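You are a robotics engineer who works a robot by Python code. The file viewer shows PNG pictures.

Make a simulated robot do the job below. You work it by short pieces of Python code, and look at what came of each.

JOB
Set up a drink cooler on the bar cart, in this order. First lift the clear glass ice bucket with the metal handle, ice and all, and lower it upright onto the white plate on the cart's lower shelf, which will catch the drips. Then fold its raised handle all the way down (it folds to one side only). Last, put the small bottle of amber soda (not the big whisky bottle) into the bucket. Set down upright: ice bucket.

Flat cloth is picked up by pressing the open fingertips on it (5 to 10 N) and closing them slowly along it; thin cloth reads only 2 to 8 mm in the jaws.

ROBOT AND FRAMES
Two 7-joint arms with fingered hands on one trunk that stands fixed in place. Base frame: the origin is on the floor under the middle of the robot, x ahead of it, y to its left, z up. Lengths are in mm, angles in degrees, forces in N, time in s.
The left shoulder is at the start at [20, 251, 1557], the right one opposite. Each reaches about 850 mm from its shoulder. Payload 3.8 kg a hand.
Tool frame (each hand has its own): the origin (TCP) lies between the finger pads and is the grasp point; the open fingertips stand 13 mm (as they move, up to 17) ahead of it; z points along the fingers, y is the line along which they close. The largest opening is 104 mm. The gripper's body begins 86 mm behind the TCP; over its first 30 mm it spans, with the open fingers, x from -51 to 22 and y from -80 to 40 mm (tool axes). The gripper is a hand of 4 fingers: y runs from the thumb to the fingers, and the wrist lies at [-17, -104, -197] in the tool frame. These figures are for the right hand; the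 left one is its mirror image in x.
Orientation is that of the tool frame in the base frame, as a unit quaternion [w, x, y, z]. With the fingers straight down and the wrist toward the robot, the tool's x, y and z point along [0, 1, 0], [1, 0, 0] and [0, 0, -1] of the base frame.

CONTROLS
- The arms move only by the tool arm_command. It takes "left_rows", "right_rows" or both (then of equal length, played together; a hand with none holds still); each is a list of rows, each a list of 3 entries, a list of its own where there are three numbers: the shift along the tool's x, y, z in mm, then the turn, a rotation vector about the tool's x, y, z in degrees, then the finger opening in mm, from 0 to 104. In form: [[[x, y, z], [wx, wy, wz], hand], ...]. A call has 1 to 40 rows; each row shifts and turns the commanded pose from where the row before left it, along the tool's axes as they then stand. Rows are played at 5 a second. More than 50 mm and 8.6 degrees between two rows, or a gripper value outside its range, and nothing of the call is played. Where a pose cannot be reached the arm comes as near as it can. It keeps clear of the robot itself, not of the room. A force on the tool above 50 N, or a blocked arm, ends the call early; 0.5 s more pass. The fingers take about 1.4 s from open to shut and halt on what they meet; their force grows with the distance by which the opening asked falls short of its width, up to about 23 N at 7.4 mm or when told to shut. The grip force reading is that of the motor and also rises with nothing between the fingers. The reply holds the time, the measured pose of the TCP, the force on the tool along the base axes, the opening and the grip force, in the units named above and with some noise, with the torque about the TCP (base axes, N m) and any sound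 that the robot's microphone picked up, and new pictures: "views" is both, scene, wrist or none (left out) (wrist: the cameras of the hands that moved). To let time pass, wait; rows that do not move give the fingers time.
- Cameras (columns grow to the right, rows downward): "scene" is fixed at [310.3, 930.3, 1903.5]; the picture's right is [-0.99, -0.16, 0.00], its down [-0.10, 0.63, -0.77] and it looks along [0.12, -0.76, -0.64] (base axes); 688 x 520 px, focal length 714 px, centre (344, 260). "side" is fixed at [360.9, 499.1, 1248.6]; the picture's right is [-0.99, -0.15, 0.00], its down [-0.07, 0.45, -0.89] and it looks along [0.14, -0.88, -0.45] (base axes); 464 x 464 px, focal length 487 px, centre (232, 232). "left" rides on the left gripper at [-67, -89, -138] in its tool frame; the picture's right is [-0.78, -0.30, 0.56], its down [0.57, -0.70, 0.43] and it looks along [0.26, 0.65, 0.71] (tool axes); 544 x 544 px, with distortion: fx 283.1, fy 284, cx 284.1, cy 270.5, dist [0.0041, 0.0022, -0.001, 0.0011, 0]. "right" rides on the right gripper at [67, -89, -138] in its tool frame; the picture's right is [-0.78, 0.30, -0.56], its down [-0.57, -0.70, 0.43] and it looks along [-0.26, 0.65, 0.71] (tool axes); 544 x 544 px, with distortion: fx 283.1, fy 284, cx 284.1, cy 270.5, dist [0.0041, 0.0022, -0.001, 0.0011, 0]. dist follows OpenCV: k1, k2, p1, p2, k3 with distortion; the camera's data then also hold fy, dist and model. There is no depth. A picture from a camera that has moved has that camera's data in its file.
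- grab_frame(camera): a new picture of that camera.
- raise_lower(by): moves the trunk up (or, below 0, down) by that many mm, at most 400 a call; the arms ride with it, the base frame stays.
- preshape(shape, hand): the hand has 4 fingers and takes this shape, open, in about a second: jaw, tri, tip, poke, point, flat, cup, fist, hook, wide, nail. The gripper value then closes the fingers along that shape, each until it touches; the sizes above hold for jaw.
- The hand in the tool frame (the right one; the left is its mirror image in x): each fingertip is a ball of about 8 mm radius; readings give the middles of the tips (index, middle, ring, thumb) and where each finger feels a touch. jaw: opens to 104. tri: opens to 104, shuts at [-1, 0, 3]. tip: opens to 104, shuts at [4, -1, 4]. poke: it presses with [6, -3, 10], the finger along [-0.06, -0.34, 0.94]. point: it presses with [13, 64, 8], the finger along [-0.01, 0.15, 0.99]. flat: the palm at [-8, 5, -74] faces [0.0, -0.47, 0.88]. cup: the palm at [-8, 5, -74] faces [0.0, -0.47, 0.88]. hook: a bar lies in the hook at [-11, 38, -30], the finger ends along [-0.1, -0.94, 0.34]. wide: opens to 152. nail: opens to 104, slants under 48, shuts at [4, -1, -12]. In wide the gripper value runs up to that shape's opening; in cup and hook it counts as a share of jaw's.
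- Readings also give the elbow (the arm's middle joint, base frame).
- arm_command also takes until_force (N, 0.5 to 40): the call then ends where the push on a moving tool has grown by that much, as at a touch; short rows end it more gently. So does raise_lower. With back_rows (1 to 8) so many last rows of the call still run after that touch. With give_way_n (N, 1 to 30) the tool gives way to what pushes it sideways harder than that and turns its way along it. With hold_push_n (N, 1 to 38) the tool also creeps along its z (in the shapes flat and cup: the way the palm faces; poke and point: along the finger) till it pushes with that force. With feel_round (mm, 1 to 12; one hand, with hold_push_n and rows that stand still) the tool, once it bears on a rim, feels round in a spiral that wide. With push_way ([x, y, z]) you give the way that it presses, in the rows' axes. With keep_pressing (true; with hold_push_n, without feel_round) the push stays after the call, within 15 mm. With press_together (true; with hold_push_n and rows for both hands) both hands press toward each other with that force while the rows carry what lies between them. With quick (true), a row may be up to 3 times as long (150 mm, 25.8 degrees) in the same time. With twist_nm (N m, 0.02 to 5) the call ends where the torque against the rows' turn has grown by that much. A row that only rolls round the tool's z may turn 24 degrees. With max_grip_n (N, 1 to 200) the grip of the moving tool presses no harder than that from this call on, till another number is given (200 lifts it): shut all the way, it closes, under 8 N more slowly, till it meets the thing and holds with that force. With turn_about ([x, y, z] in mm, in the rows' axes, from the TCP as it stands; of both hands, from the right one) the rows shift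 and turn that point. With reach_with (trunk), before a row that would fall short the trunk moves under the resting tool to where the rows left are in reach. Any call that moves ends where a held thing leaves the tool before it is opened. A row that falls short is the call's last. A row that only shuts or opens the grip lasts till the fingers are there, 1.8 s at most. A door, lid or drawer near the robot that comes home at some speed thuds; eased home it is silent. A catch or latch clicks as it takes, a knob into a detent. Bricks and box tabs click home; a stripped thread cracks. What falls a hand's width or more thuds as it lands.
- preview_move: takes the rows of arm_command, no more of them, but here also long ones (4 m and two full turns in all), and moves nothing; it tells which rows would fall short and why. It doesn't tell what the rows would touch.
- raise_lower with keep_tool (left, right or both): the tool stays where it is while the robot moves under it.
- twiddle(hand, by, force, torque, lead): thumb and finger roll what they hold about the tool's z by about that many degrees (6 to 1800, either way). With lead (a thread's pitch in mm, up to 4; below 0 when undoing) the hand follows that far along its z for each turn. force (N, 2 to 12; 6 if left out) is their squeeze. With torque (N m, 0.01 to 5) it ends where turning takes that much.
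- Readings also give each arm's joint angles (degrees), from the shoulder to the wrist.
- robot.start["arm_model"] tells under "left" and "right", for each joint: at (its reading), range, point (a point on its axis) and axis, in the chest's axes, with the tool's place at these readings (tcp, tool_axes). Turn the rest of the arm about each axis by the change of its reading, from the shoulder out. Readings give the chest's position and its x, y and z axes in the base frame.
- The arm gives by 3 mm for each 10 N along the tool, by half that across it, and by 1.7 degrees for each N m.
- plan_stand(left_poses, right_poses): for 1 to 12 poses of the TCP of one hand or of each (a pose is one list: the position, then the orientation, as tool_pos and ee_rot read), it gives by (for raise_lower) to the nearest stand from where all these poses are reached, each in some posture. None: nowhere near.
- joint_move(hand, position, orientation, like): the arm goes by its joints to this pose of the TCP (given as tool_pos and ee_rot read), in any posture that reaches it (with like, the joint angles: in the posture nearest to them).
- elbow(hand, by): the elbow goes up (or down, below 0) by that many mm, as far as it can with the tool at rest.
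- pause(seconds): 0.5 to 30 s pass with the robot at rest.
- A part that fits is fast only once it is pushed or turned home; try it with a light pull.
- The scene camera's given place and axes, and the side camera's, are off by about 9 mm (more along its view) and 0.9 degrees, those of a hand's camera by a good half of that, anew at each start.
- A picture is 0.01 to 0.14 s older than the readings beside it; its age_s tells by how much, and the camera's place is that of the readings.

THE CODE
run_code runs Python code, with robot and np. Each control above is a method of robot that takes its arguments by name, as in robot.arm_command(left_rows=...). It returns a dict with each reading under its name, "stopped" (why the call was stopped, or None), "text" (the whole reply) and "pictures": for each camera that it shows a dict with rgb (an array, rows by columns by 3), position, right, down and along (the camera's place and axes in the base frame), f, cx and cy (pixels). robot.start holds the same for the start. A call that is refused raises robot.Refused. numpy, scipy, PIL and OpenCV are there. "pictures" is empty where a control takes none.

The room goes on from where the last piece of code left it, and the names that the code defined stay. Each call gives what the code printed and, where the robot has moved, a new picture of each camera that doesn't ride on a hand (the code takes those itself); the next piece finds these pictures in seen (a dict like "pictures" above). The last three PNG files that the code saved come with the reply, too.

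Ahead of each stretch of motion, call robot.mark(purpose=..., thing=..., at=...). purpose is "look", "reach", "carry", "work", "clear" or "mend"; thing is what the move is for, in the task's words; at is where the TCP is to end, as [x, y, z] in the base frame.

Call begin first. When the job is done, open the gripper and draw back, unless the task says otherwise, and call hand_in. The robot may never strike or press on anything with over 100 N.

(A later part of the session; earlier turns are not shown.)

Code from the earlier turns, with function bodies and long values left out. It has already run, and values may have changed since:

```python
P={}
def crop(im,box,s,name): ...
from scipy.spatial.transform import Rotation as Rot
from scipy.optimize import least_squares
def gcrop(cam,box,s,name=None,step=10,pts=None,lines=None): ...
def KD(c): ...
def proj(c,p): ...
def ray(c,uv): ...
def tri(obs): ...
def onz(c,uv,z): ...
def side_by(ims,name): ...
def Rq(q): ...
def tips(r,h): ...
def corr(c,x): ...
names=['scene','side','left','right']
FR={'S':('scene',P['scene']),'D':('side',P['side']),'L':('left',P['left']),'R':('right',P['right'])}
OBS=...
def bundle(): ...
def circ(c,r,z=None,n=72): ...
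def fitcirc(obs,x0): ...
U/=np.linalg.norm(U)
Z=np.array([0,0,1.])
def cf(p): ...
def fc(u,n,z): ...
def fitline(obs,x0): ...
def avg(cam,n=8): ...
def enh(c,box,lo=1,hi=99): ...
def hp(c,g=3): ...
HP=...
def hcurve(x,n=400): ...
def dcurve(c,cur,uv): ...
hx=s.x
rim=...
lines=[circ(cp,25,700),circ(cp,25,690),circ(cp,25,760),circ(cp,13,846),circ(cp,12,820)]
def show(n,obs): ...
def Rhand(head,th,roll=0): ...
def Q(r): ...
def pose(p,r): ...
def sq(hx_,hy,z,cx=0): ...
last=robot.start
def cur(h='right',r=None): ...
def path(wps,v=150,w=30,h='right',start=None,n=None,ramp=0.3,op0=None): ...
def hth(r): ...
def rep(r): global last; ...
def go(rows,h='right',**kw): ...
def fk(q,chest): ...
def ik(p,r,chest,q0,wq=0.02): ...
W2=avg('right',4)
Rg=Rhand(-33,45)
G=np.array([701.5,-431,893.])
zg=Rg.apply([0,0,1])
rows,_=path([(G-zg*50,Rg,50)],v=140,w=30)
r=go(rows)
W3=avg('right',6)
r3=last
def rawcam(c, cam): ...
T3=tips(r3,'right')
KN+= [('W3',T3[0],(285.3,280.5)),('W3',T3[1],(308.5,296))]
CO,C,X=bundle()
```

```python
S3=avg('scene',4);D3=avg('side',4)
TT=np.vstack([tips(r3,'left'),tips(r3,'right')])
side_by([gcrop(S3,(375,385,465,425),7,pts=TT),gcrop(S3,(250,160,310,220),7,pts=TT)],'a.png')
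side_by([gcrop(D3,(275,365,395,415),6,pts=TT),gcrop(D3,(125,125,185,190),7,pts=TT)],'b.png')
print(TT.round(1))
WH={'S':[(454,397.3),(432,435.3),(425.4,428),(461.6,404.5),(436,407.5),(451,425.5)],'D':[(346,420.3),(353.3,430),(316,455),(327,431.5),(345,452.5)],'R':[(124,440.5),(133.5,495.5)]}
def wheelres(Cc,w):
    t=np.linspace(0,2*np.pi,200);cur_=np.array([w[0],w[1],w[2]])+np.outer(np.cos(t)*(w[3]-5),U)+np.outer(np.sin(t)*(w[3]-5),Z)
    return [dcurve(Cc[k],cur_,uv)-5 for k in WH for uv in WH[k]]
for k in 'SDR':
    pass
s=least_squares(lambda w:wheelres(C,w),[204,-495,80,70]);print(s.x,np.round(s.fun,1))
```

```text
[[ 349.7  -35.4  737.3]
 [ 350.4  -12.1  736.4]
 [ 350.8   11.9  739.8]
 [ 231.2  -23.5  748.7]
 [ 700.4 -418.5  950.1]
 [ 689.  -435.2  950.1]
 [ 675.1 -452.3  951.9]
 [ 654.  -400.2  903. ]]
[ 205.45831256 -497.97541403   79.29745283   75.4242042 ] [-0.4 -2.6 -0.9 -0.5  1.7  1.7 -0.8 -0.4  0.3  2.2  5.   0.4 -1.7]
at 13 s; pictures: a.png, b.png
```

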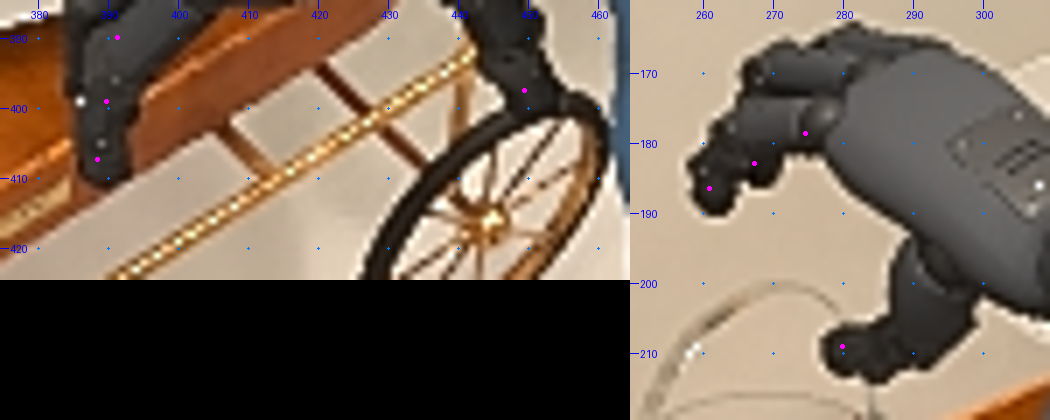

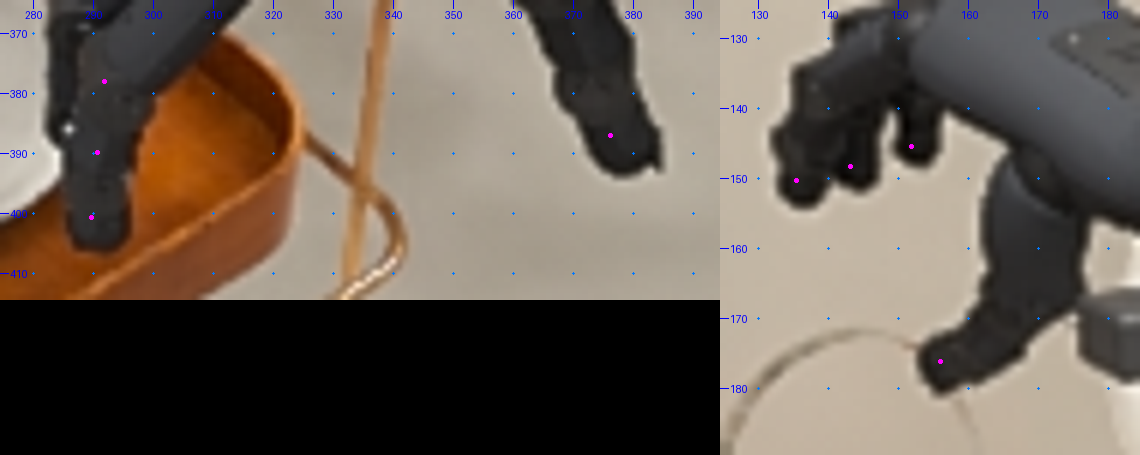

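```python
KN+=[('S',TT[2],(389.5,407.7)),('S',TT[4],(261.3,187)),('S',TT[7],(279.8,209.3)),('D',TT[2],(290.8,402)),('D',TT[3],(378,389)),('D',TT[4],(136.3,150.7)),('D',TT[5],(144,148.5)),('D',TT[6],(152.7,145)),('D',TT[7],(156.3,177))]
def extra(Xp): return [(Xp['hub'][2]-74)/3,(Xp['pivA'][2]-Xp['pivB'][2])/0.5,(Xp['lr1'][2]-Xp['lr2'][2])/0.5,(Xp['ur1'][2]-Xp['ur2'][2])/0.5,(Xp['ch1'][2]-Xp['ch2'][2])/1]
def bundle():
    keys=list(OBS);hk=[k for k in FR if FR[k][0] in('left','right')]
    x0=np.concatenate([np.zeros(24)]+[tri([(FR[k][1],uv) for k,uv in OBS[n].items()])[0] for n in keys]+[np.zeros(6*len(hk))]);m=24+3*len(keys)
    def cams(x):
        Cc={k:corr(c,x[6*names.index(n):6*names.index(n)+6]) for k,(n,c) in FR.items()}
        C0=dict(Cc)
        for i,k in enumerate(hk): Cc[k]=corr(Cc[k],x[m+6*i:m+6*i+6])
        return Cc,C0
    def f(x):
        C,C0=cams(x);r=[]
        for i,n in enumerate(names):
            s=1 if i<2 else .55
            r+=list(x[6*i:6*i+3]/(0.55*s))+list(x[6*i+3:6*i+6]/(np.array([5,5,9])*s))
        r+=list(x[m:]/np.tile([.1,.1,.1,.5,.5,.5],len(hk)))
        Xp={n:x[24+3*j:27+3*j] for j,n in enumerate(keys)}
        for n in keys:
            for k,uv in OBS[n].items(): r+=list((proj(C[k],Xp[n])-uv)/(0.6 if n!='whisky' else 1.2))
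        for k,p,uv in KN: r+=list((proj(C0[k],p)-uv)/(0.7 if k in 'SD' else 1.5))
        return np.array(r+extra(Xp))
    s=least_squares(f,x0,loss='soft_l1');x=s.x;C,C0=cams(x)
    np.set_printoptions(suppress=True)
    print('cost',s.cost);print(x[:24].reshape(4,6).round(2));print(x[m:].reshape(-1,6).round(2))
    cov=np.linalg.inv(s.jac.T@s.jac);sd=np.sqrt(np.diag(cov))
    X={}
    for j,n in enumerate(keys):
        X[n]=x[24+3*j:27+3*j];print(n,X[n].round(1),sd[24+3*j:27+3*j].round(1),{k:(proj(C[k],X[n])-uv).round(1).tolist() for k,uv in OBS[n].items()})
    print([(k,(proj(C0[k],p)-uv).round(1).tolist()) for k,p,uv in KN])
    return {n:x[6*i:6*i+6] for i,n in enumerate(names)},C,X
CO,C,X=bundle()
pA,pB=X['pivA'],X['pivB'];pc=(pA+pB)/2;ax=(pA-pB);ax[2]=0;ax/=np.linalg.norm(ax);hn=np.array([ax[1],-ax[0],0])
HP2=[(C[k],h[1]) for k,h in zip('SDLR',HP)]+[(C['W2'],[(148,370),(160,360.5),(182,349.3),(195,347.7),(207,350.5),(220,359),(228,370),(231,386),(226.3,407),(219.5,420.5)]),
 (C['W3'],[(130,375.5),(146,361.5),(165,348),(185,338),(200,333.8),(217,331.5),(230,333.3),(246,339.5),(260,349),(275.5,408),(270,425),(260,446)])]
s=least_squares(lambda x:[dcurve(c,hcurve(x),uv)*(1 if i>3 else .5) for i,(c,u) in enumerate(HP2) for uv in u]+[x[4]*0.5],[0,58,80,1,0]);print(s.x,np.round(s.fun,1));hx=s.x
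apex=hcurve(hx,401)[200];print('pc',pc,'apex',apex,'head',np.degrees(np.arctan2(hn[1],hn[0])))
rim=fitcirc([(C['S'],[(256,218.5),(268,215.7),(279,217.3),(245.7,230)]),(C['D'],[(125,201),(145,196.8),(160,199),(140,215),(155,213),(119,208)]),(C['L'],[(440,87),(450,71.5),(470,59),(490,54.7),(503,58.5)]),(C['R'],[(296,187.5),(310,194),(320,206.5),(323,217)]),
(C['W2'],[(150,376),(165,372.3),(185,377.5),(203,391),(214,412)]),(C['W3'],[(135,383),(162,372.7),(190,378),(220,396),(240,421),(248,450)])],[698,-428,820,50]);print('rim',rim)
gcrop(C['W3'],(90,300,310,500),5,'a.png',lines=[hcurve(hx,50),circ(rim[0],rim[0][3])],pts=[apex,pA,pB])
```

```text
cost 30.757216195205118
[[ -0.35   0.05   0.61  14.03   6.29  15.7 ]
 [  0.11   0.07  -0.01   2.8    3.39 -15.55]
 [ -0.13   0.02   0.64   3.77   0.24  -2.33]
 [ -0.07   0.28   0.5    0.21   1.3   -1.81]]
[[-0.01 -0.01  0.03 -0.03  0.01 -0.03]
 [-0.02  0.15 -0.02  0.14  0.07 -0.07]
 [ 0.04 -0.16  0.04 -0.28 -0.13 -0.07]
 [-0.01  0.02  0.    0.07  0.02  0.09]]
cap [ 721.1 -283.2  853.6] [1.4 1.5 1.3] {'S': [0.0, 0.3], 'D': [0.1, 0.3], 'L': [-0.4, 0.2], 'R': [0.1, -0.8], 'W2': [0.5, 0.2]}
pivA [ 729.3 -380.6  813.9] [1.4 1.7 1.4] {'S': [-0.1, 0.0], 'D': [0.1, 0.1], 'L': [0.2, -0.8], 'R': [0.3, 0.1], 'W2': [-0.6, 0.0], 'W3': [-0.0, 0.0]}
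pivB [ 664.4 -477.4  813.8] [1.2 2.1 1.4] {'S': [0.4, -0.3], 'D': [0.6, 0.8], 'L': [-0.0, 0.2], 'W2': [0.0, -0.5], 'W3': [0.0, -0.1]}
whisky [ 854.4 -329.   952.1] [2.3 1.7 1.3] {'S': [-0.3, 0.7], 'D': [0.1, -0.9], 'L': [0.4, 0.9], 'R': [-0.1, 0.3], 'W2': [-0.5, -1.8], 'W3': [0.5, 0.2]}
ch1 [ 649.2 -382.4  725.6] [1.3 1.8 1.6] {'S': [-0.3, -0.2], 'D': [-0.1, -0.4], 'L': [0.4, -0.4], 'R': [0.3, -0.1], 'W2': [-0.6, 0.2]}
ch2 [ 619.1 -426.6  725.6] [1.2 1.8 1.6] {'S': [0.1, 0.1], 'D': [0.2, 0.1], 'L': [-0.1, 0.0], 'R': [-0.2, 0.2], 'W2': [0.1, -0.2]}
lr1 [ 504.  -187.5  236.5] [2.1 2.6 3.6] {'S': [-0.3, -0.2], 'L': [-0.3, 0.8], 'R': [0.2, 0.4]}
lr2 [ 304.5 -386.4  236.5] [1.6 3.1 3.5] {'S': [-0.2, -0.2], 'D': [0.1, 0.1], 'R': [-0.1, 0.0]}
ur2 [ 305.4 -385.6  667.4] [1.1 1.9 2. ] {'S': [-0.3, 0.0], 'D': [-0.2, -0.3], 'R': [-0.2, 0.2]}
ur1 [ 504.2 -186.3  667.4] [1.4 3.  2.1] {'S': [0.5, -0.6], 'D': [-0.3, 0.5]}
hub [ 207.9 -504.8   74.8] [1.9 3.3 3. ] {'S': [0.2, 0.2], 'D': [0.0, 0.0], 'R': [0.2, -0.1]}
[('S', [0.2, 0.3]), ('S', [0.7, -0.2]), ('S', [-0.4, 0.3]), ('D', [-0.1, 0.6]), ('D', [1.5, -0.1]), ('D', [0.5, -0.4]), ('L', [0.7, 0.1]), ('L', [0.0, -0.1]), ('R', [1.1, 2.1]), ('R', [-0.0, 2.3]), ('W3', [0.3, -1.5]), ('W3', [-0.9, -1.0]), ('S', [-0.4, 0.1]), ('S', [-0.2, 0.0]), ('S', [0.4, 0.3]), ('D', [-0.3, -0.1]), ('D', [-0.5, -0.8]), ('D', [-0.5, -0.1]), ('D', [-0.4, -0.0]), ('D', [-0.3, 0.6]), ('D', [0.2, -0.6])]
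[ 1.57023369 57.73446164 83.03796196  0.91736034  2.10717351] [0.  0.1 0.2 0.5 0.2 0.1 0.4 0.  0.1 0.  0.1 0.7 0.3 0.2 0.5 0.1 0.2 0.1
 0.8 0.5 0.4 0.7 0.4 0.1 0.  0.1 0.4 0.2 0.7 0.4 0.4 0.8 1.7 0.3 0.5 0.6
 0.3 0.1 0.  0.1 0.3 0.2 0.3 0.2 0.2 0.  0.  0.6 0.3 0.  0.1 0.6 0.7 0.3
 1.1]
pc [ 696.83323953 -429.01337387  813.81485643] apex [ 700.47405528 -431.45298385  896.82163648] head -33.824946309338486
rim (array([ 700.5, -430.6,  821.4,   51.3]), array([-2.8, -1.4, -0.2, -0.2, -0.9, -1.9, -1.8, -0.6,  0.8,  0.1, -0.2,
        1.5,  1.5, -0. ,  0. , -0.9, -0.1, -0.7, -1.2,  0.8, -0.3, -0.6,
       -0.5,  0.2, -0.4,  0.4,  1.4,  3.6,  3.3,  1.1]))
at 13 s; pictures: a.png
```

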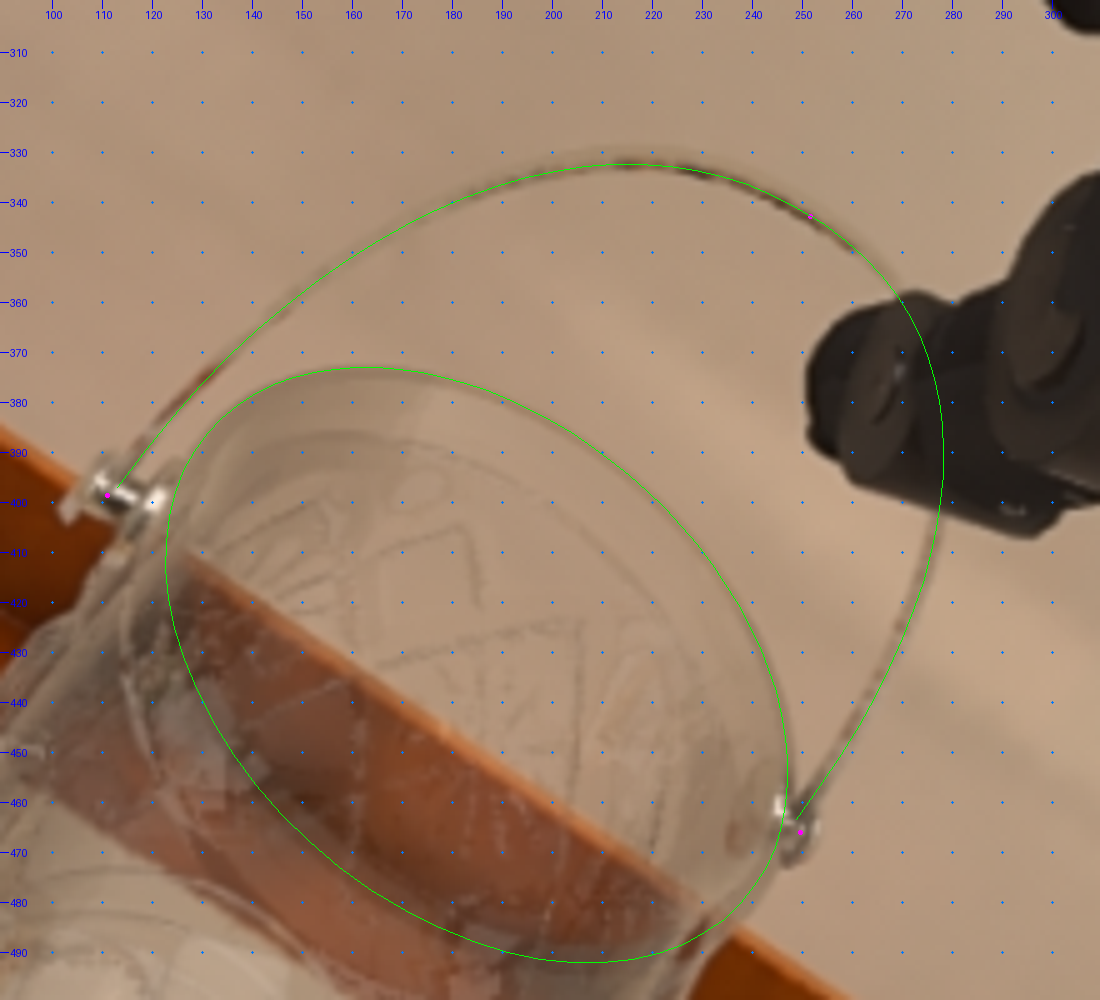

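```python
Sc,Dc=corr(rawcam(S3,'scene') if False else P['scene'],CO['scene']),corr(P['side'],CO['side'])
Rg=Rhand(-33.8,45);G=apex+Rg.apply([1,0,1.5])
robot.mark(purpose='reach',thing='ice bucket handle',at=G.round().tolist())
rows,_=path([(G,Rg,30)],v=60,w=30)
z3=[0,0,0]
rows+=[[z3,z3,20],[z3,z3,12],[z3,z3,6],[z3,z3,0],[z3,z3,0],[z3,z3,0]]
r=go(rows);print(r['text']);F0=np.array(r['right_contact_force'])
W4=avg('right',4)
gcrop(W4,(0,200,400,544),3,'a.png',step=0,lines=[hcurve(hx,50),circ(rim[0],rim[0][3])],pts=[apex,pA,pB])
D4=avg('side',3);gcrop(D4,(100,130,220,280),7,'b.png',step=0)
```

```text
stopped None t 17.0 | pos [ 702.1 -430.7  890.6] cf [253.2 315.1 890.6] head/th/roll [-33.7  45.2   0.1]
   right_contact_force [-0.2, -0.1, -1.2]
   right_moment [-0.01, 0.01, -0.02]
   right_opening 4.2
   right_gripper_force 22.7
   right_fingertips [[6.9, 5.8, 1.9], [-11.4, 7.1, 3.3], [-29.4, 6.7, 0.9], [0.6, -2.9, -0.5]]
   right_joint angles [30.4, 13.7, -4.6, 75.8, -49.1, -38.9, 63.1]
   right_elbow [214.2, -323.6, 931.6]
   left_tool_pos [291.6, -24.5, 745.5]
   chest position [36.1, -1.6, 1206.2]
  * left_mean force [-0.12, 0.22, -0.08]
  * right_mean force [0.06, 0.0, -0.51]
  * right_touch [[7.0, 2.8, -2.8], [-11.9, 2.6, -1.0], None, [-0.3, 1.1, -4.7]]
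  * right joints allow a turn about the tool's z of [110.0, -80.0]
   elbow cf [ -13.9 -107.   931.6]
time_s: 17.0
left_tool_pos: [291.6, -24.5, 745.5]
left_ee_rot: [-0.029, 0.706, 0.707, -0.031]
left_contact_force: [0.2, -0.4, -0.1]
left_mean force: [-0.12, 0.22, -0.08]
left_moment: [-0.01, 0.01, -0.04]
left_opening: 103.4
left_gripper_force: 0.2
left_shape: jaw
left_fingertips: [[-12.0, 58.9, 2.7], [11.3, 59.7, 3.5], [35.3, 59.9, 0.0], [0.1, -60.1, 1.0]]
left_joint angles: [21.9, 11.1, -77.6, 113.4, -13.0, -99.0, 75.6]
left_elbow: [152.4, 282.3, 899.3]
right_tool_pos: [702.1, -430.7, 890.6]
right_ee_rot: [0.338, 0.814, 0.435, 0.182]
right_contact_force: [-0.2, -0.1, -1.2]
right_mean force: [0.06, 0.0, -0.51]
right_moment: [-0.01, 0.01, -0.02]
right_opening: 4.2
right_gripper_force: 22.7
right_shape: jaw
right_fingertips: [[6.9, 5.8, 1.9], [-11.4, 7.1, 3.3], [-29.4, 6.7, 0.9], [0.6, -2.9, -0.5]]
right_touch: [[7.0, 2.8, -2.8], [-11.9, 2.6, -1.0], -, [-0.3, 1.1, -4.7]]
right_joint angles: [30.4, 13.7, -4.6, 75.8, -49.1, -38.9, 63.1]
right_elbow: [214.2, -323.6, 931.6]
right joints allow a turn about the tool's z of: [110.0, -80.0]
trunk travel left (down, up): [-357.0, 399.0]
chest position: [36.1, -1.6, 1206.2]
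chest axes: [[0.9958, 0.0001, -0.0916], [0.0, 1.0, 0.0013], [0.0916, -0.0013, 0.9958]]
at 17 s; pictures: scene, side, a.png, b.png
```

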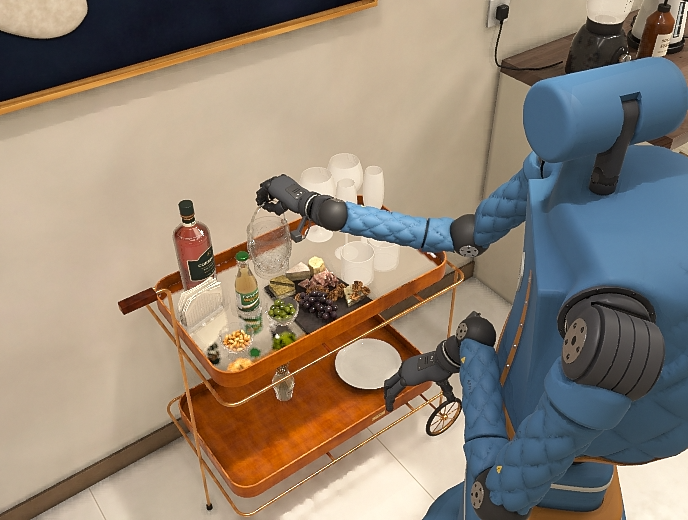

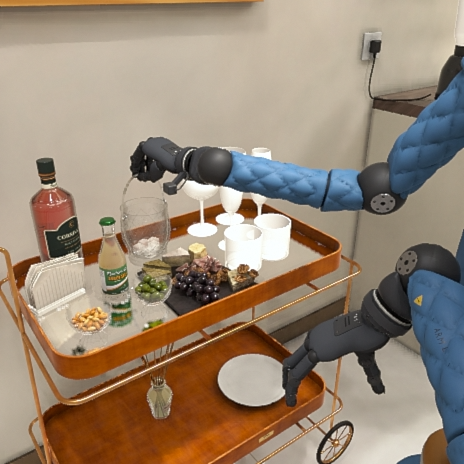

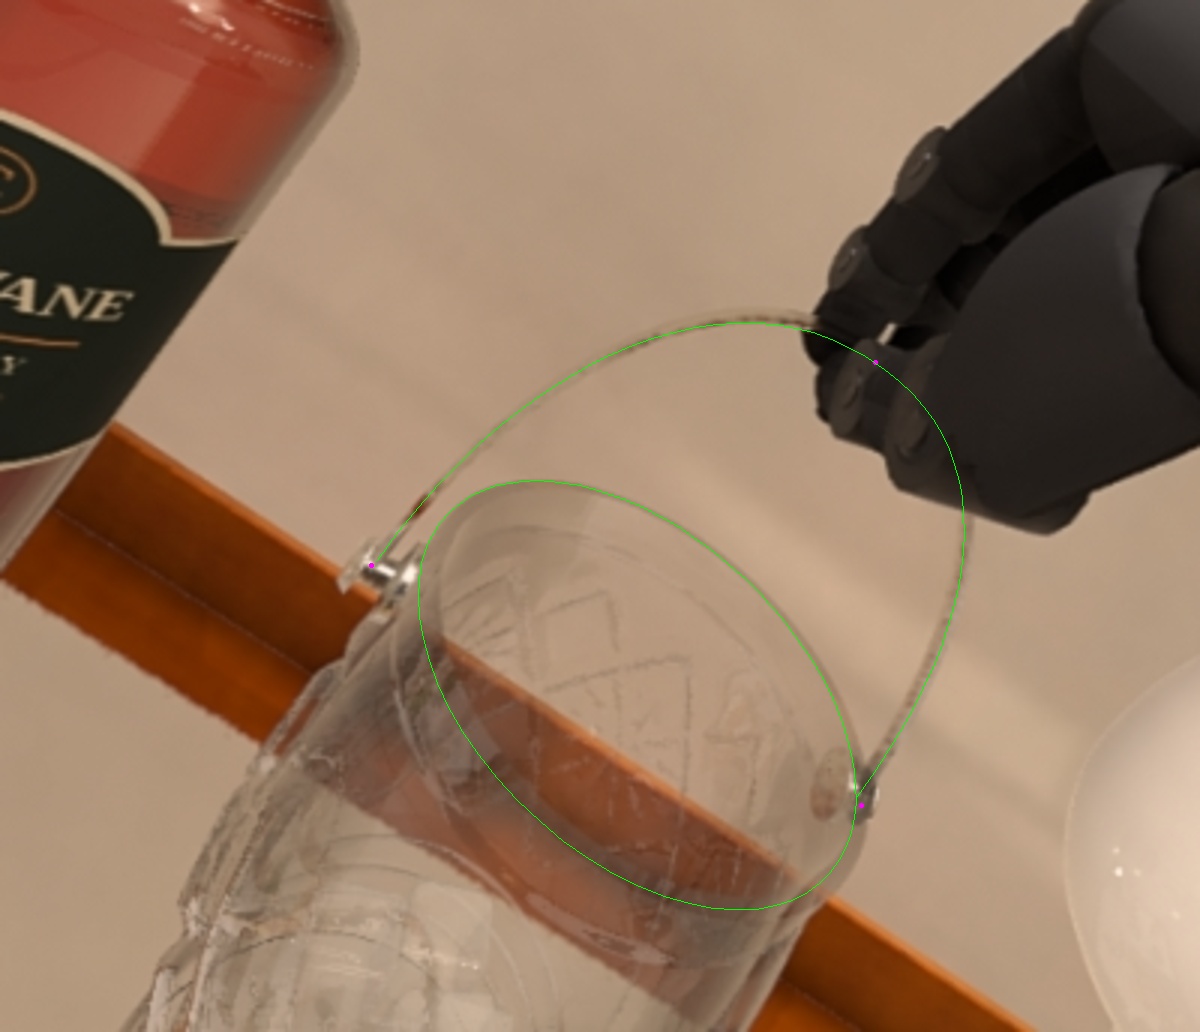

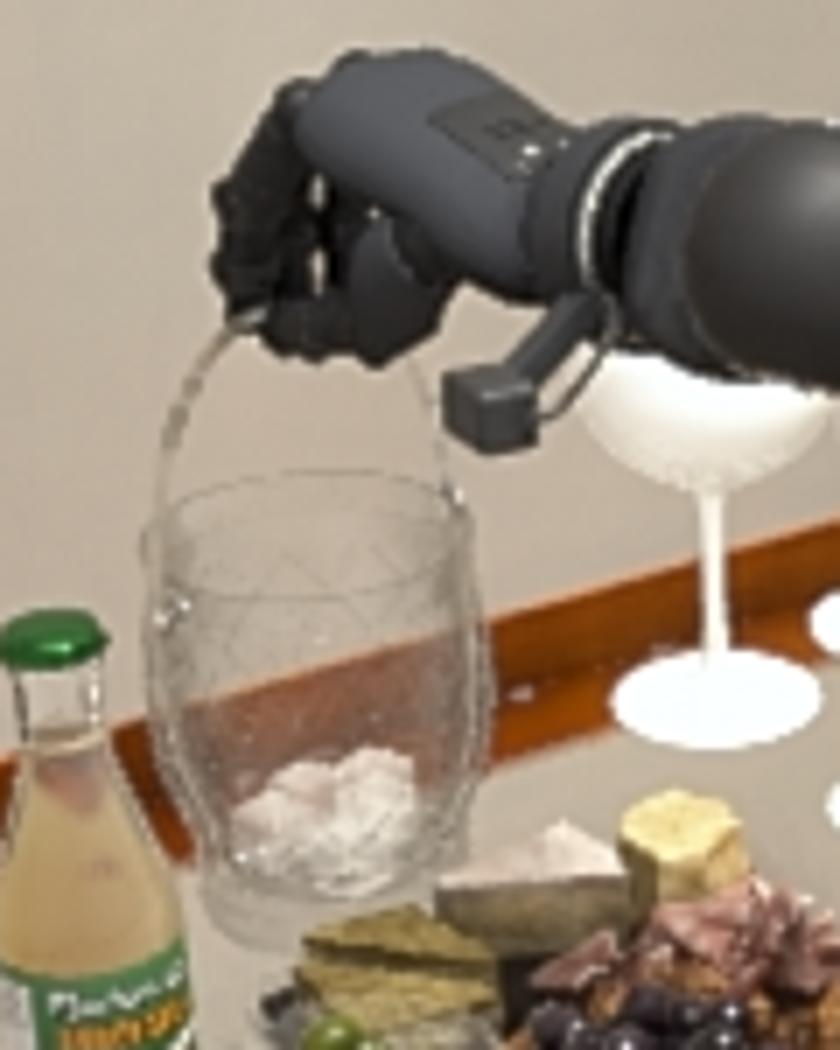

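```python
robot.mark(purpose='carry',thing='ice bucket',at=[450,-510,475])
p,q=cur()
rows,_=path([(p+[0,0,30],q,0)],v=40)
rows+=[[z3,z3,0]]*3
r=go(rows)
W5=avg('right',4)
a=gcrop(W4,(60,250,360,544),2.3,step=20);b=gcrop(W5,(60,250,360,544),2.3,step=20);side_by([a,b],'a.png')
D5=avg('side',3);S5=avg('scene',3);side_by([gcrop(D5,(100,120,200,280),6),gcrop(S5,(230,160,320,290),7)],'b.png')
```

```text
stopped None t 19.5 | pos [ 700.9 -430.5  926. ] cf [252.5 314.1 926. ] head/th/roll [-33.6  45.2   0.2]
   right_contact_force [0.7, -0.6, -9.3]
   right_moment [-0.01, -0.01, 0.0]
   right_opening 3.2
   right_gripper_force 23.5
   right_fingertips [[6.9, 5.8, 1.9], [-11.3, 5.5, 1.6], [-29.9, 4.3, -0.1], [0.6, -2.9, -0.5]]
   right_joint angles [31.2, 14.7, -4.7, 80.9, -43.0, -42.7, 56.3]
   right_elbow [218.0, -330.8, 935.4]
   left_tool_pos [291.6, -24.4, 745.3]
   chest position [36.2, -1.6, 1206.2]
  * left_mean force [0.02, -0.04, 0.23]
  * right_mean force [0.09, 0.16, -8.1]
  * right_touch [[7.3, 2.7, -3.2], [-9.6, 1.8, -2.4], [-27.2, 0.0, -1.0], [0.5, 1.7, -4.0]]
  * right joints allow a turn about the tool's z of [130.0, -190.0]
   elbow cf [-16.3 -99.2 935.4]
at 20 s; pictures: scene, side, a.png, b.png
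```

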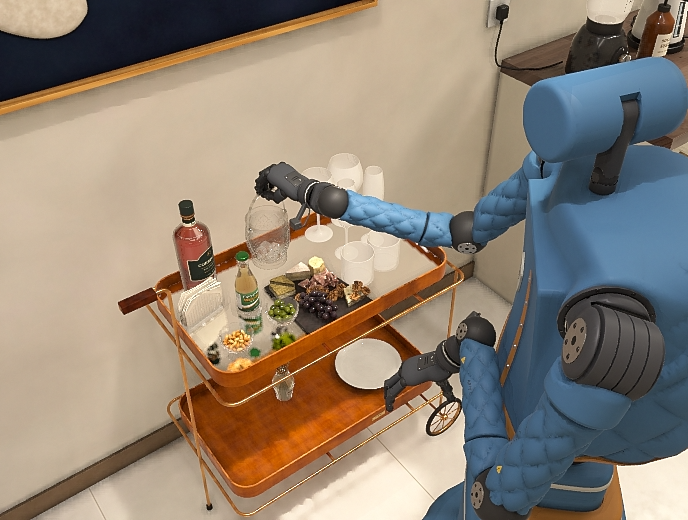

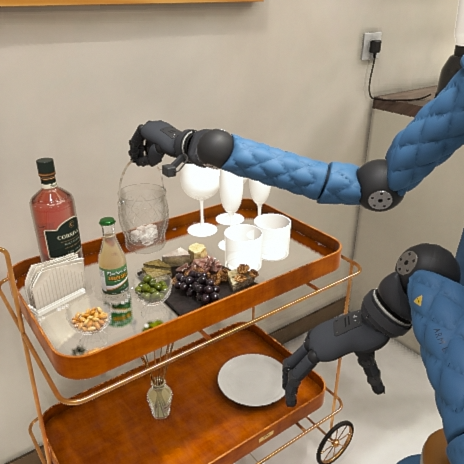

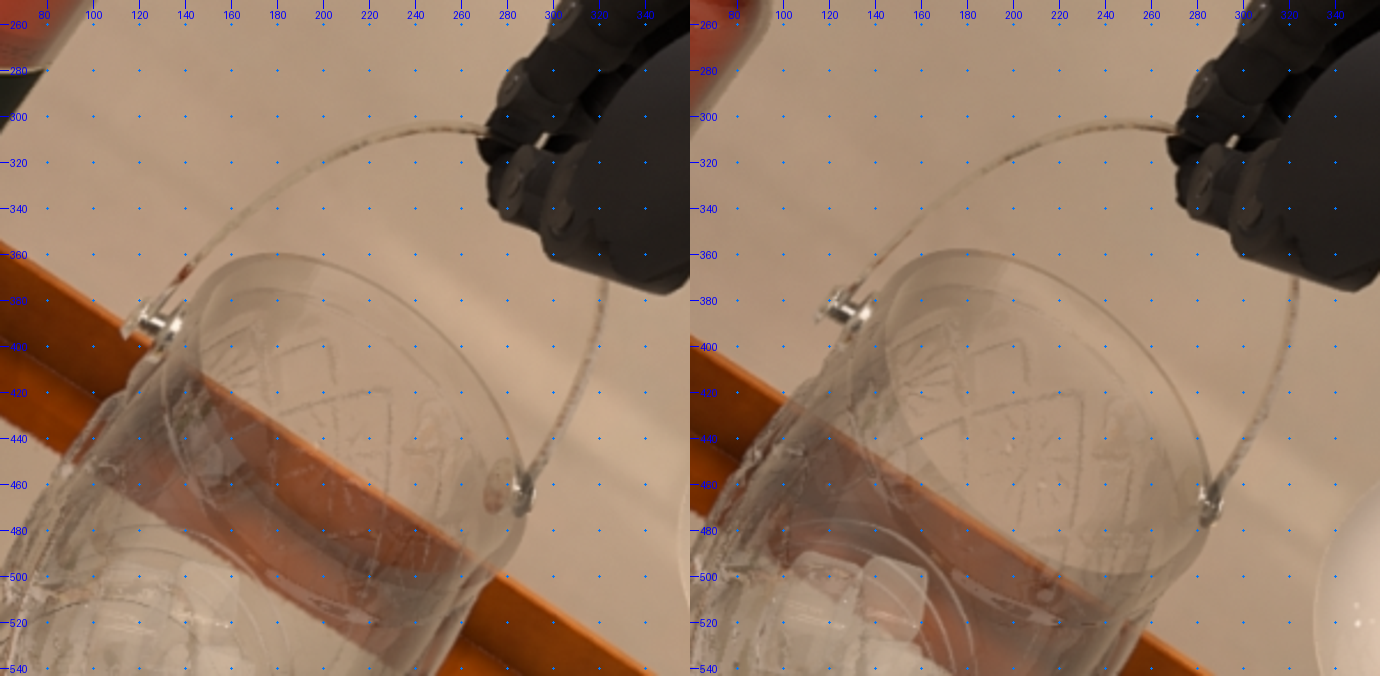

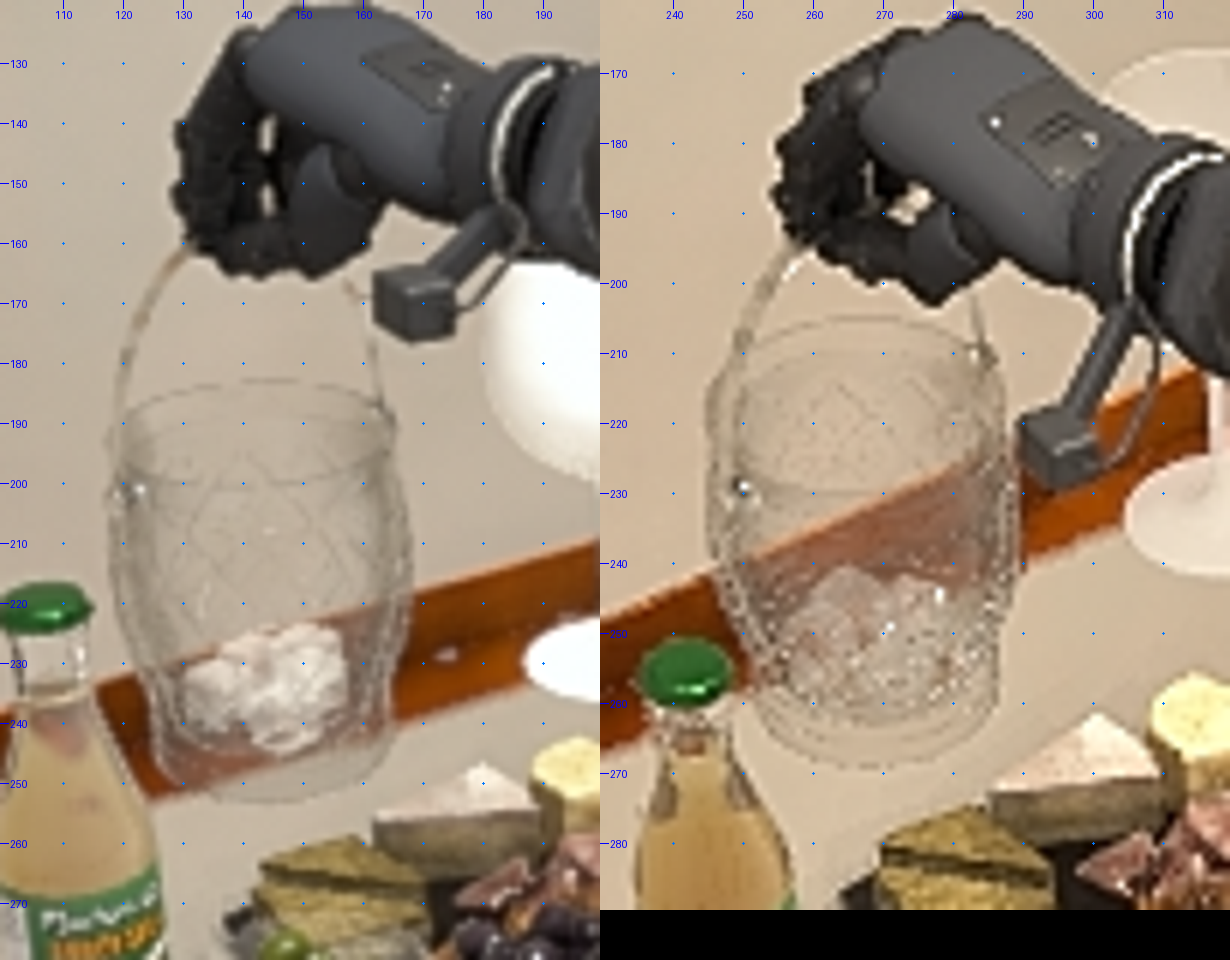

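```python
import time
Rt=Rhand(0,45);wo=Rt.apply([-17,-104,-197])
def ps(w): 
    return robot.plan_stand(right_poses=[pose(np.array(w)-wo,Rt)])['by']
t0=time.time()
for zw in (1200,1000,850,700,550,400):
    out=[]
    for xw in (300,450,550,600,650,700,750,800,850,900,950):
        b=ps([xw,-251,zw]);out.append((xw,b))
        if b is None: break
    print(zw,out,round(time.time()-t0))
```

```text
1200 [(300, 100.0), (450, 0.0), (550, 0.0), (600, -200.0), (650, -200.0), (700, None)] 0
1000 [(300, 0.0), (450, 0.0), (550, -100.0), (600, -200.0), (650, -300.0), (700, -300.0), (750, -300.0), (800, None)] 1
850 [(300, 0.0), (450, -100.0), (550, -200.0), (600, -200.0), (650, -300.0), (700, -300.0), (750, -300.0), (800, None)] 2
700 [(300, -100.0), (450, -200.0), (550, -300.0), (600, -300.0), (650, -300.0), (700, -300.0), (750, None)] 2
550 [(300, -200.0), (450, -300.0), (550, -300.0), (600, -300.0), (650, None)] 3
400 [(300, -300.0), (450, -300.0), (550, None)] 3
at 20 s; pictures: scene, side
```

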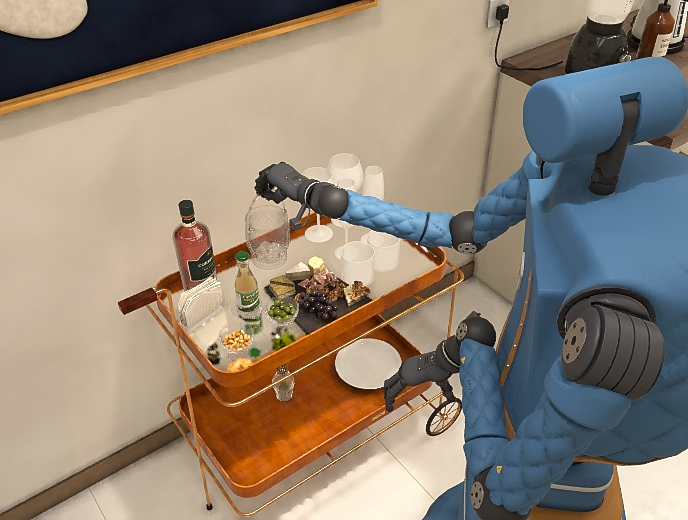

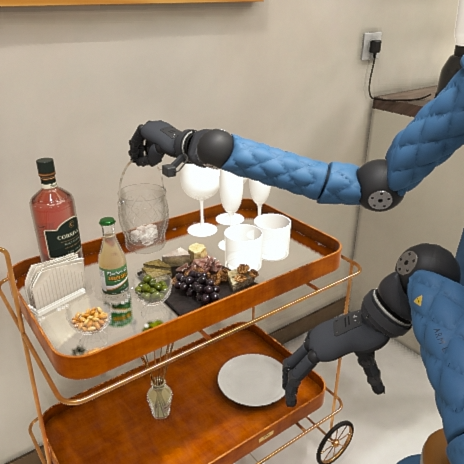

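```python
def meas(h='right',n=7):
    rs=[robot.grab_frame(camera='side') for i in range(n)]
    return np.median([r[h+'_tool_pos'] for r in rs],0),Rot.concatenate([Rq(r[h+'_ee_rot']) for r in rs]).mean(),rs
try:
    p,q,rs=meas();print(p,hth(q),[r['right_tool_pos'] for r in rs])
except Exception as e: print('err',e, robot.grab_frame(camera='side').keys())
wps=[([697,-428,985],Rhand(-32,45),0),(fc(228,215,1003),Rhand(-22,45),0),(fc(225,60,995),Rhand(-2,45),0),(fc(215,-75,965),Rhand(18,45),0),(fc(200,-102,885),Rhand(22,45),0),(fc(195,-102,790),Rhand(15,45),0)]
rows,poses=path(wps,v=130,w=25,start=(p,q),ramp=0.2)
print(len(rows));print(robot.preview_move(right_rows=rows)['text'])
for pp,rr in poses[::2]: print(cf(pp),pp.round(0),hth(rr),'wrist',(pp+rr.apply([-17,-104,-197])).round(0),'cam',(pp+rr.apply([67,-89,-138])).round(0))
```

```text
err 'right_tool_pos' dict_keys(['stopped', 'text', 'taken', 'pictures'])
33
right hand would fall short: row 18, 19, 20, 21, 22, 23 (row 18: joint 4 at its end (1 is at the shoulder); short by 10.0 mm and 1.0 degrees; another posture of the arm reaches the last pose; with reach_with the robot looks for a place from which the rows are in reach)
right fingertips at the last pose, as now bent (base frame): [[368.0, -171.0, 827.0], [372.0, -188.0, 827.0], [375.0, -207.0, 827.0], [362.0, -179.0, 822.0]]
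[253.2 315.1 890.6] [ 702. -431.  891.] [-33.7  45.2   0.1] wrist [ 515. -327.  956.] cam [ 606. -286.  925.]
[253.2 315.1 897. ] [ 702. -431.  897.] [-33.7  45.2   0.1] wrist [ 515. -327.  962.] cam [ 606. -286.  931.]
[253.1 314.6 926.8] [ 702. -430.  927.] [-33.5  45.1   0.1] wrist [ 515. -327.  992.] cam [ 605. -286.  961.]
[252.3 312.  971.6] [ 699. -429.  972.] [-32.7  45.    0. ] wrist [ 511. -329. 1037.] cam [ 600. -286. 1006.]
[247.9 297.  992.4] [ 685. -422.  992.] [-30.5  45.   -0. ] wrist [ 493. -329. 1058.] cam [ 581. -283. 1027.]
[ 233.   240.6 1001.8] [ 635. -393. 1002.] [-24.8  45.   -0. ] wrist [ 435. -319. 1068.] cam [ 517. -264. 1036.]
[ 225.3  188.3 1002.7] [ 592. -361. 1003.] [-18.8  45.    0. ] wrist [ 385. -309. 1068.] cam [ 462. -246. 1037.]
[ 224.6  137.8 1000.6] [ 556. -326. 1001.] [-12.5  45.    0. ] wrist [ 344. -297. 1066.] cam [ 414. -226. 1035.]
[225.5  87.  997.2] [ 520. -290.  997.] [-5.7 45.   0. ] wrist [ 307. -286. 1063.] cam [ 367. -207. 1032.]
[224.2  35.4 992.6] [ 483. -255.  993.] [ 1.5 45.   0. ] wrist [ 271. -277. 1058.] cam [ 321. -192. 1027.]
[222.6 -21.7 984. ] [ 441. -215.  984.] [ 9.9 45.   0. ] wrist [ 234. -269. 1050.] cam [ 271. -177. 1019.]
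[217.7 -67.1 970.1] [ 405. -187.  970.] [16.8 45.   0. ] wrist [ 207. -265. 1036.] cam [ 232. -169. 1005.]
[207.2 -90.1 938.7] [ 382. -178.  939.] [20.3 45.  -0. ] wrist [ 188. -268. 1004.] cam [ 208. -171.  973.]
[ 200.  -102.   884.5] [ 368. -175.  885.] [22. 45.  0.] wrist [ 177. -271.  950.] cam [ 194. -173.  919.]
[ 197.8 -103.5  836.9] [ 366. -176.  837.] [20. 45.  0.] wrist [ 171. -264.  903.] cam [ 192. -168.  872.]
[ 195.9 -102.8  803.1] [ 365. -177.  803.] [16.7 45.   0. ] wrist [ 166. -255.  869.] cam [ 192. -159.  838.]
[ 195.1 -102.1  791. ] [ 365. -179.  791.] [15.1 45.   0. ] wrist [ 164. -251.  857.] cam [ 192. -156.  826.]
at 20 s; pictures: scene, side
```

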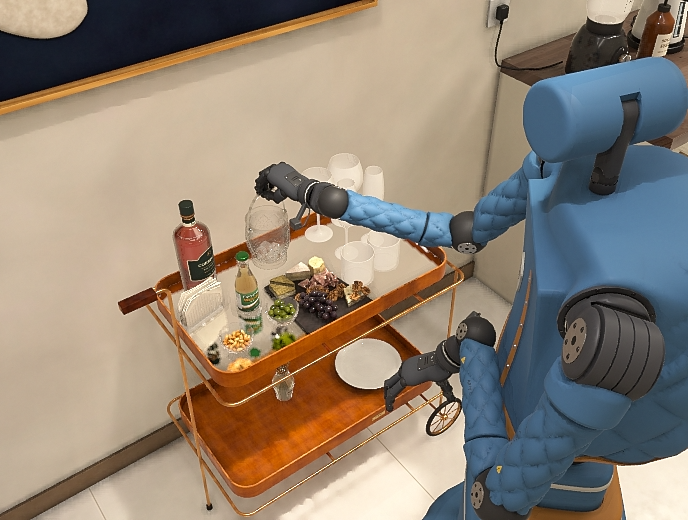

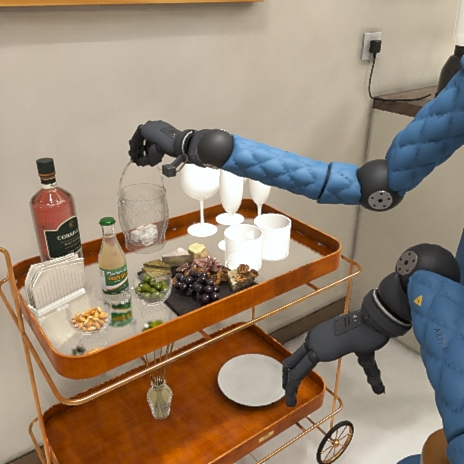

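```python
def camR(c):
    B=np.array([c['right'],c['down'],c['along']]).T;U_,_,Vt=np.linalg.svd(B);return Rot.from_matrix(U_@Vt)
p_,q_=cur('right',robot.start);HE_R=q_.inv()*camR(P['right']);HE_p=np.array([67,-89,-138.]);print(q_.inv().apply(P['right']['position']-p_))
def meas(n=7):
    cs=[robot.grab_frame(camera='right')['pictures']['right'] for i in range(n)]
    qs=[camR(c)*HE_R.inv() for c in cs];pp=[c['position']-q.apply(HE_p) for c,q in zip(cs,qs)]
    return np.median(pp,0),Rot.concatenate(qs).mean(),np.array(pp)
p,q,pp=meas();print(p,hth(q),pp.std(0))
pv=robot.preview_move(right_rows=[[z3,z3,0]]);print(pv['text']);print(tips(last,'right').round(1))
wps=[([698,-429,980],Rhand(-32,45),0),(fc(230,220,997),Rhand(-21,45),0),(fc(235,70,982),Rhand(0,45),0),(fc(245,-65,958),Rhand(22,45),0),(fc(215,-100,880),Rhand(25,45),0),(fc(195,-102,790),Rhand(15,45),0)]
rows,poses=path(wps,v=130,w=25,start=(p,q),ramp=0.2)
print(len(rows));print(robot.preview_move(right_rows=rows)['text'])
for pp,rr in poses[::2]: print(cf(pp),pp.round(0),hth(rr),'wrist',(pp+rr.apply([-17,-104,-197])).round(0),'cam',(pp+rr.apply([67,-89,-138])).round(0))
```

```text
[  68.2515077   -87.30245403 -138.17301913]
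[ 702.46847517 -430.4863714   925.44571572] [-33.6  45.3   0.1] [0. 0. 0.]
every row is in reach
right fingertips at the last pose, as now bent (base frame): [[710.0, -428.0, 928.0], [700.0, -443.0, 928.0], [687.0, -458.0, 928.0], [700.0, -430.0, 923.0]]
[[ 709.2 -427.8  928.8]
 [ 698.8 -442.7  928.7]
 [ 686.8 -457.1  929. ]
 [ 699.2 -428.7  924.3]]
30
every row is in reach
right fingertips at the last pose, as now bent (base frame): [[367.0, -170.0, 794.0], [372.0, -188.0, 794.0], [374.0, -207.0, 794.0], [362.0, -179.0, 789.0]]
[253.6 315.3 925.4] [ 702. -430.  925.] [-33.6  45.3   0.1] wrist [ 516. -327.  990.] cam [ 606. -286.  959.]
[253.6 315.2 932.5] [ 702. -430.  932.] [-33.6  45.3   0. ] wrist [ 515. -327.  997.] cam [ 606. -286.  966.]
[252.8 313.7 964. ] [ 701. -430.  964.] [-33.   45.1   0. ] wrist [ 513. -328. 1029.] cam [ 603. -286.  998.]
[247.7 299.  987.1] [ 687. -423.  987.] [-30.2  45.   -0. ] wrist [ 494. -331. 1053.] cam [ 582. -285. 1022.]
[233.5 241.2 996.2] [ 636. -393.  996.] [-23.6  45.   -0. ] wrist [ 434. -323. 1062.] cam [ 515. -267. 1031.]
[228.  188.8 995.9] [ 595. -360.  996.] [-16.9  45.   -0. ] wrist [ 386. -314. 1062.] cam [ 460. -249. 1031.]
[229.9 137.4 990.9] [ 559. -322.  991.] [-9.8 45.  -0. ] wrist [ 347. -303. 1057.] cam [ 413. -229. 1026.]
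[234.   85.6 984.1] [ 525. -283.  984.] [-2.3 45.  -0. ] wrist [ 312. -291. 1050.] cam [ 368. -209. 1019.]
[240.1  31.1 977.6] [ 491. -240.  978.] [ 6.2 45.   0. ] wrist [ 281. -280. 1043.] cam [ 324. -191. 1012.]
[249.7 -26.6 969.9] [ 457. -193.  970.] [16. 45. -0.] wrist [ 257. -268. 1036.] cam [ 284. -173. 1005.]
[244.6 -65.6 957.6] [ 425. -169.  958.] [22.1 45.   0. ] wrist [ 235. -265. 1023.] cam [ 251. -167.  992.]
[225.4 -88.6 918.4] [ 396. -166.  918.] [24.4 45.   0. ] wrist [ 209. -270.  984.] cam [ 222. -172.  953.]
[ 212.3 -102.2  867.4] [ 377. -166.  867.] [24.7 45.  -0. ] wrist [ 191. -271.  933.] cam [ 203. -172.  902.]
[ 201.4 -104.9  822. ] [ 367. -172.  822.] [20.2 45.  -0. ] wrist [ 173. -261.  888.] cam [ 193. -165.  857.]
[ 195.9 -102.8  795.5] [ 365. -177.  795.] [15.9 45.  -0. ] wrist [ 165. -252.  861.] cam [ 192. -157.  830.]
[ 195. -102.  790.] [ 365. -179.  790.] [15. 45.  0.] wrist [ 163. -250.  856.] cam [ 192. -155.  825.]
at 20 s; pictures: scene, side
```

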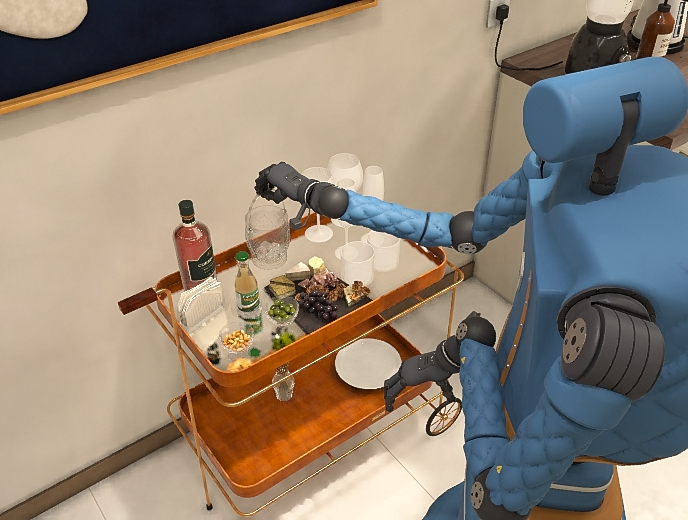

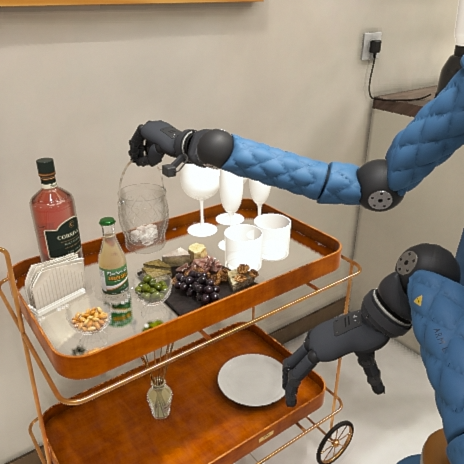

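```python
r=go(rows);print(meas(1)[0])
W6=avg('right',3);gcrop(W6,(0,0,544,544),2,'a.png',step=0)
```

```text
stopped None t 26.4 | pos [ 362.  -177.9  791.3] cf [ 193.7 -104.4  791.3] head/th/roll [14.9 44.8  0.2]
   right_contact_force [0.4, -0.6, -8.1]
   right_moment [0.01, -0.05, -0.02]
   right_opening 0.6
   right_gripper_force 23.2
   right_fingertips [[7.9, 3.9, 2.0], [-10.7, 3.8, 2.0], [-29.9, 4.3, -0.1], [0.6, -1.5, -0.3]]
   right_joint angles [-33.2, 12.5, -8.9, 119.8, -22.7, 2.1, 27.0]
   right_elbow [-119.4, -317.0, 939.9]
   left_tool_pos [291.9, -24.7, 745.5]
   chest position [35.7, -0.8, 1205.5]
  * right_touch [[7.9, 3.3, -6.0], None, [-26.7, -1.0, -1.3], [0.1, 2.7, -6.5]]
  * right joints allow a turn about the tool's z of [20.0, -70.0]
   elbow cf [-243.8 -348.7  939.9]
[ 364.02853014 -178.6517356   791.83397726]
at 26 s; pictures: scene, side, a.png
```

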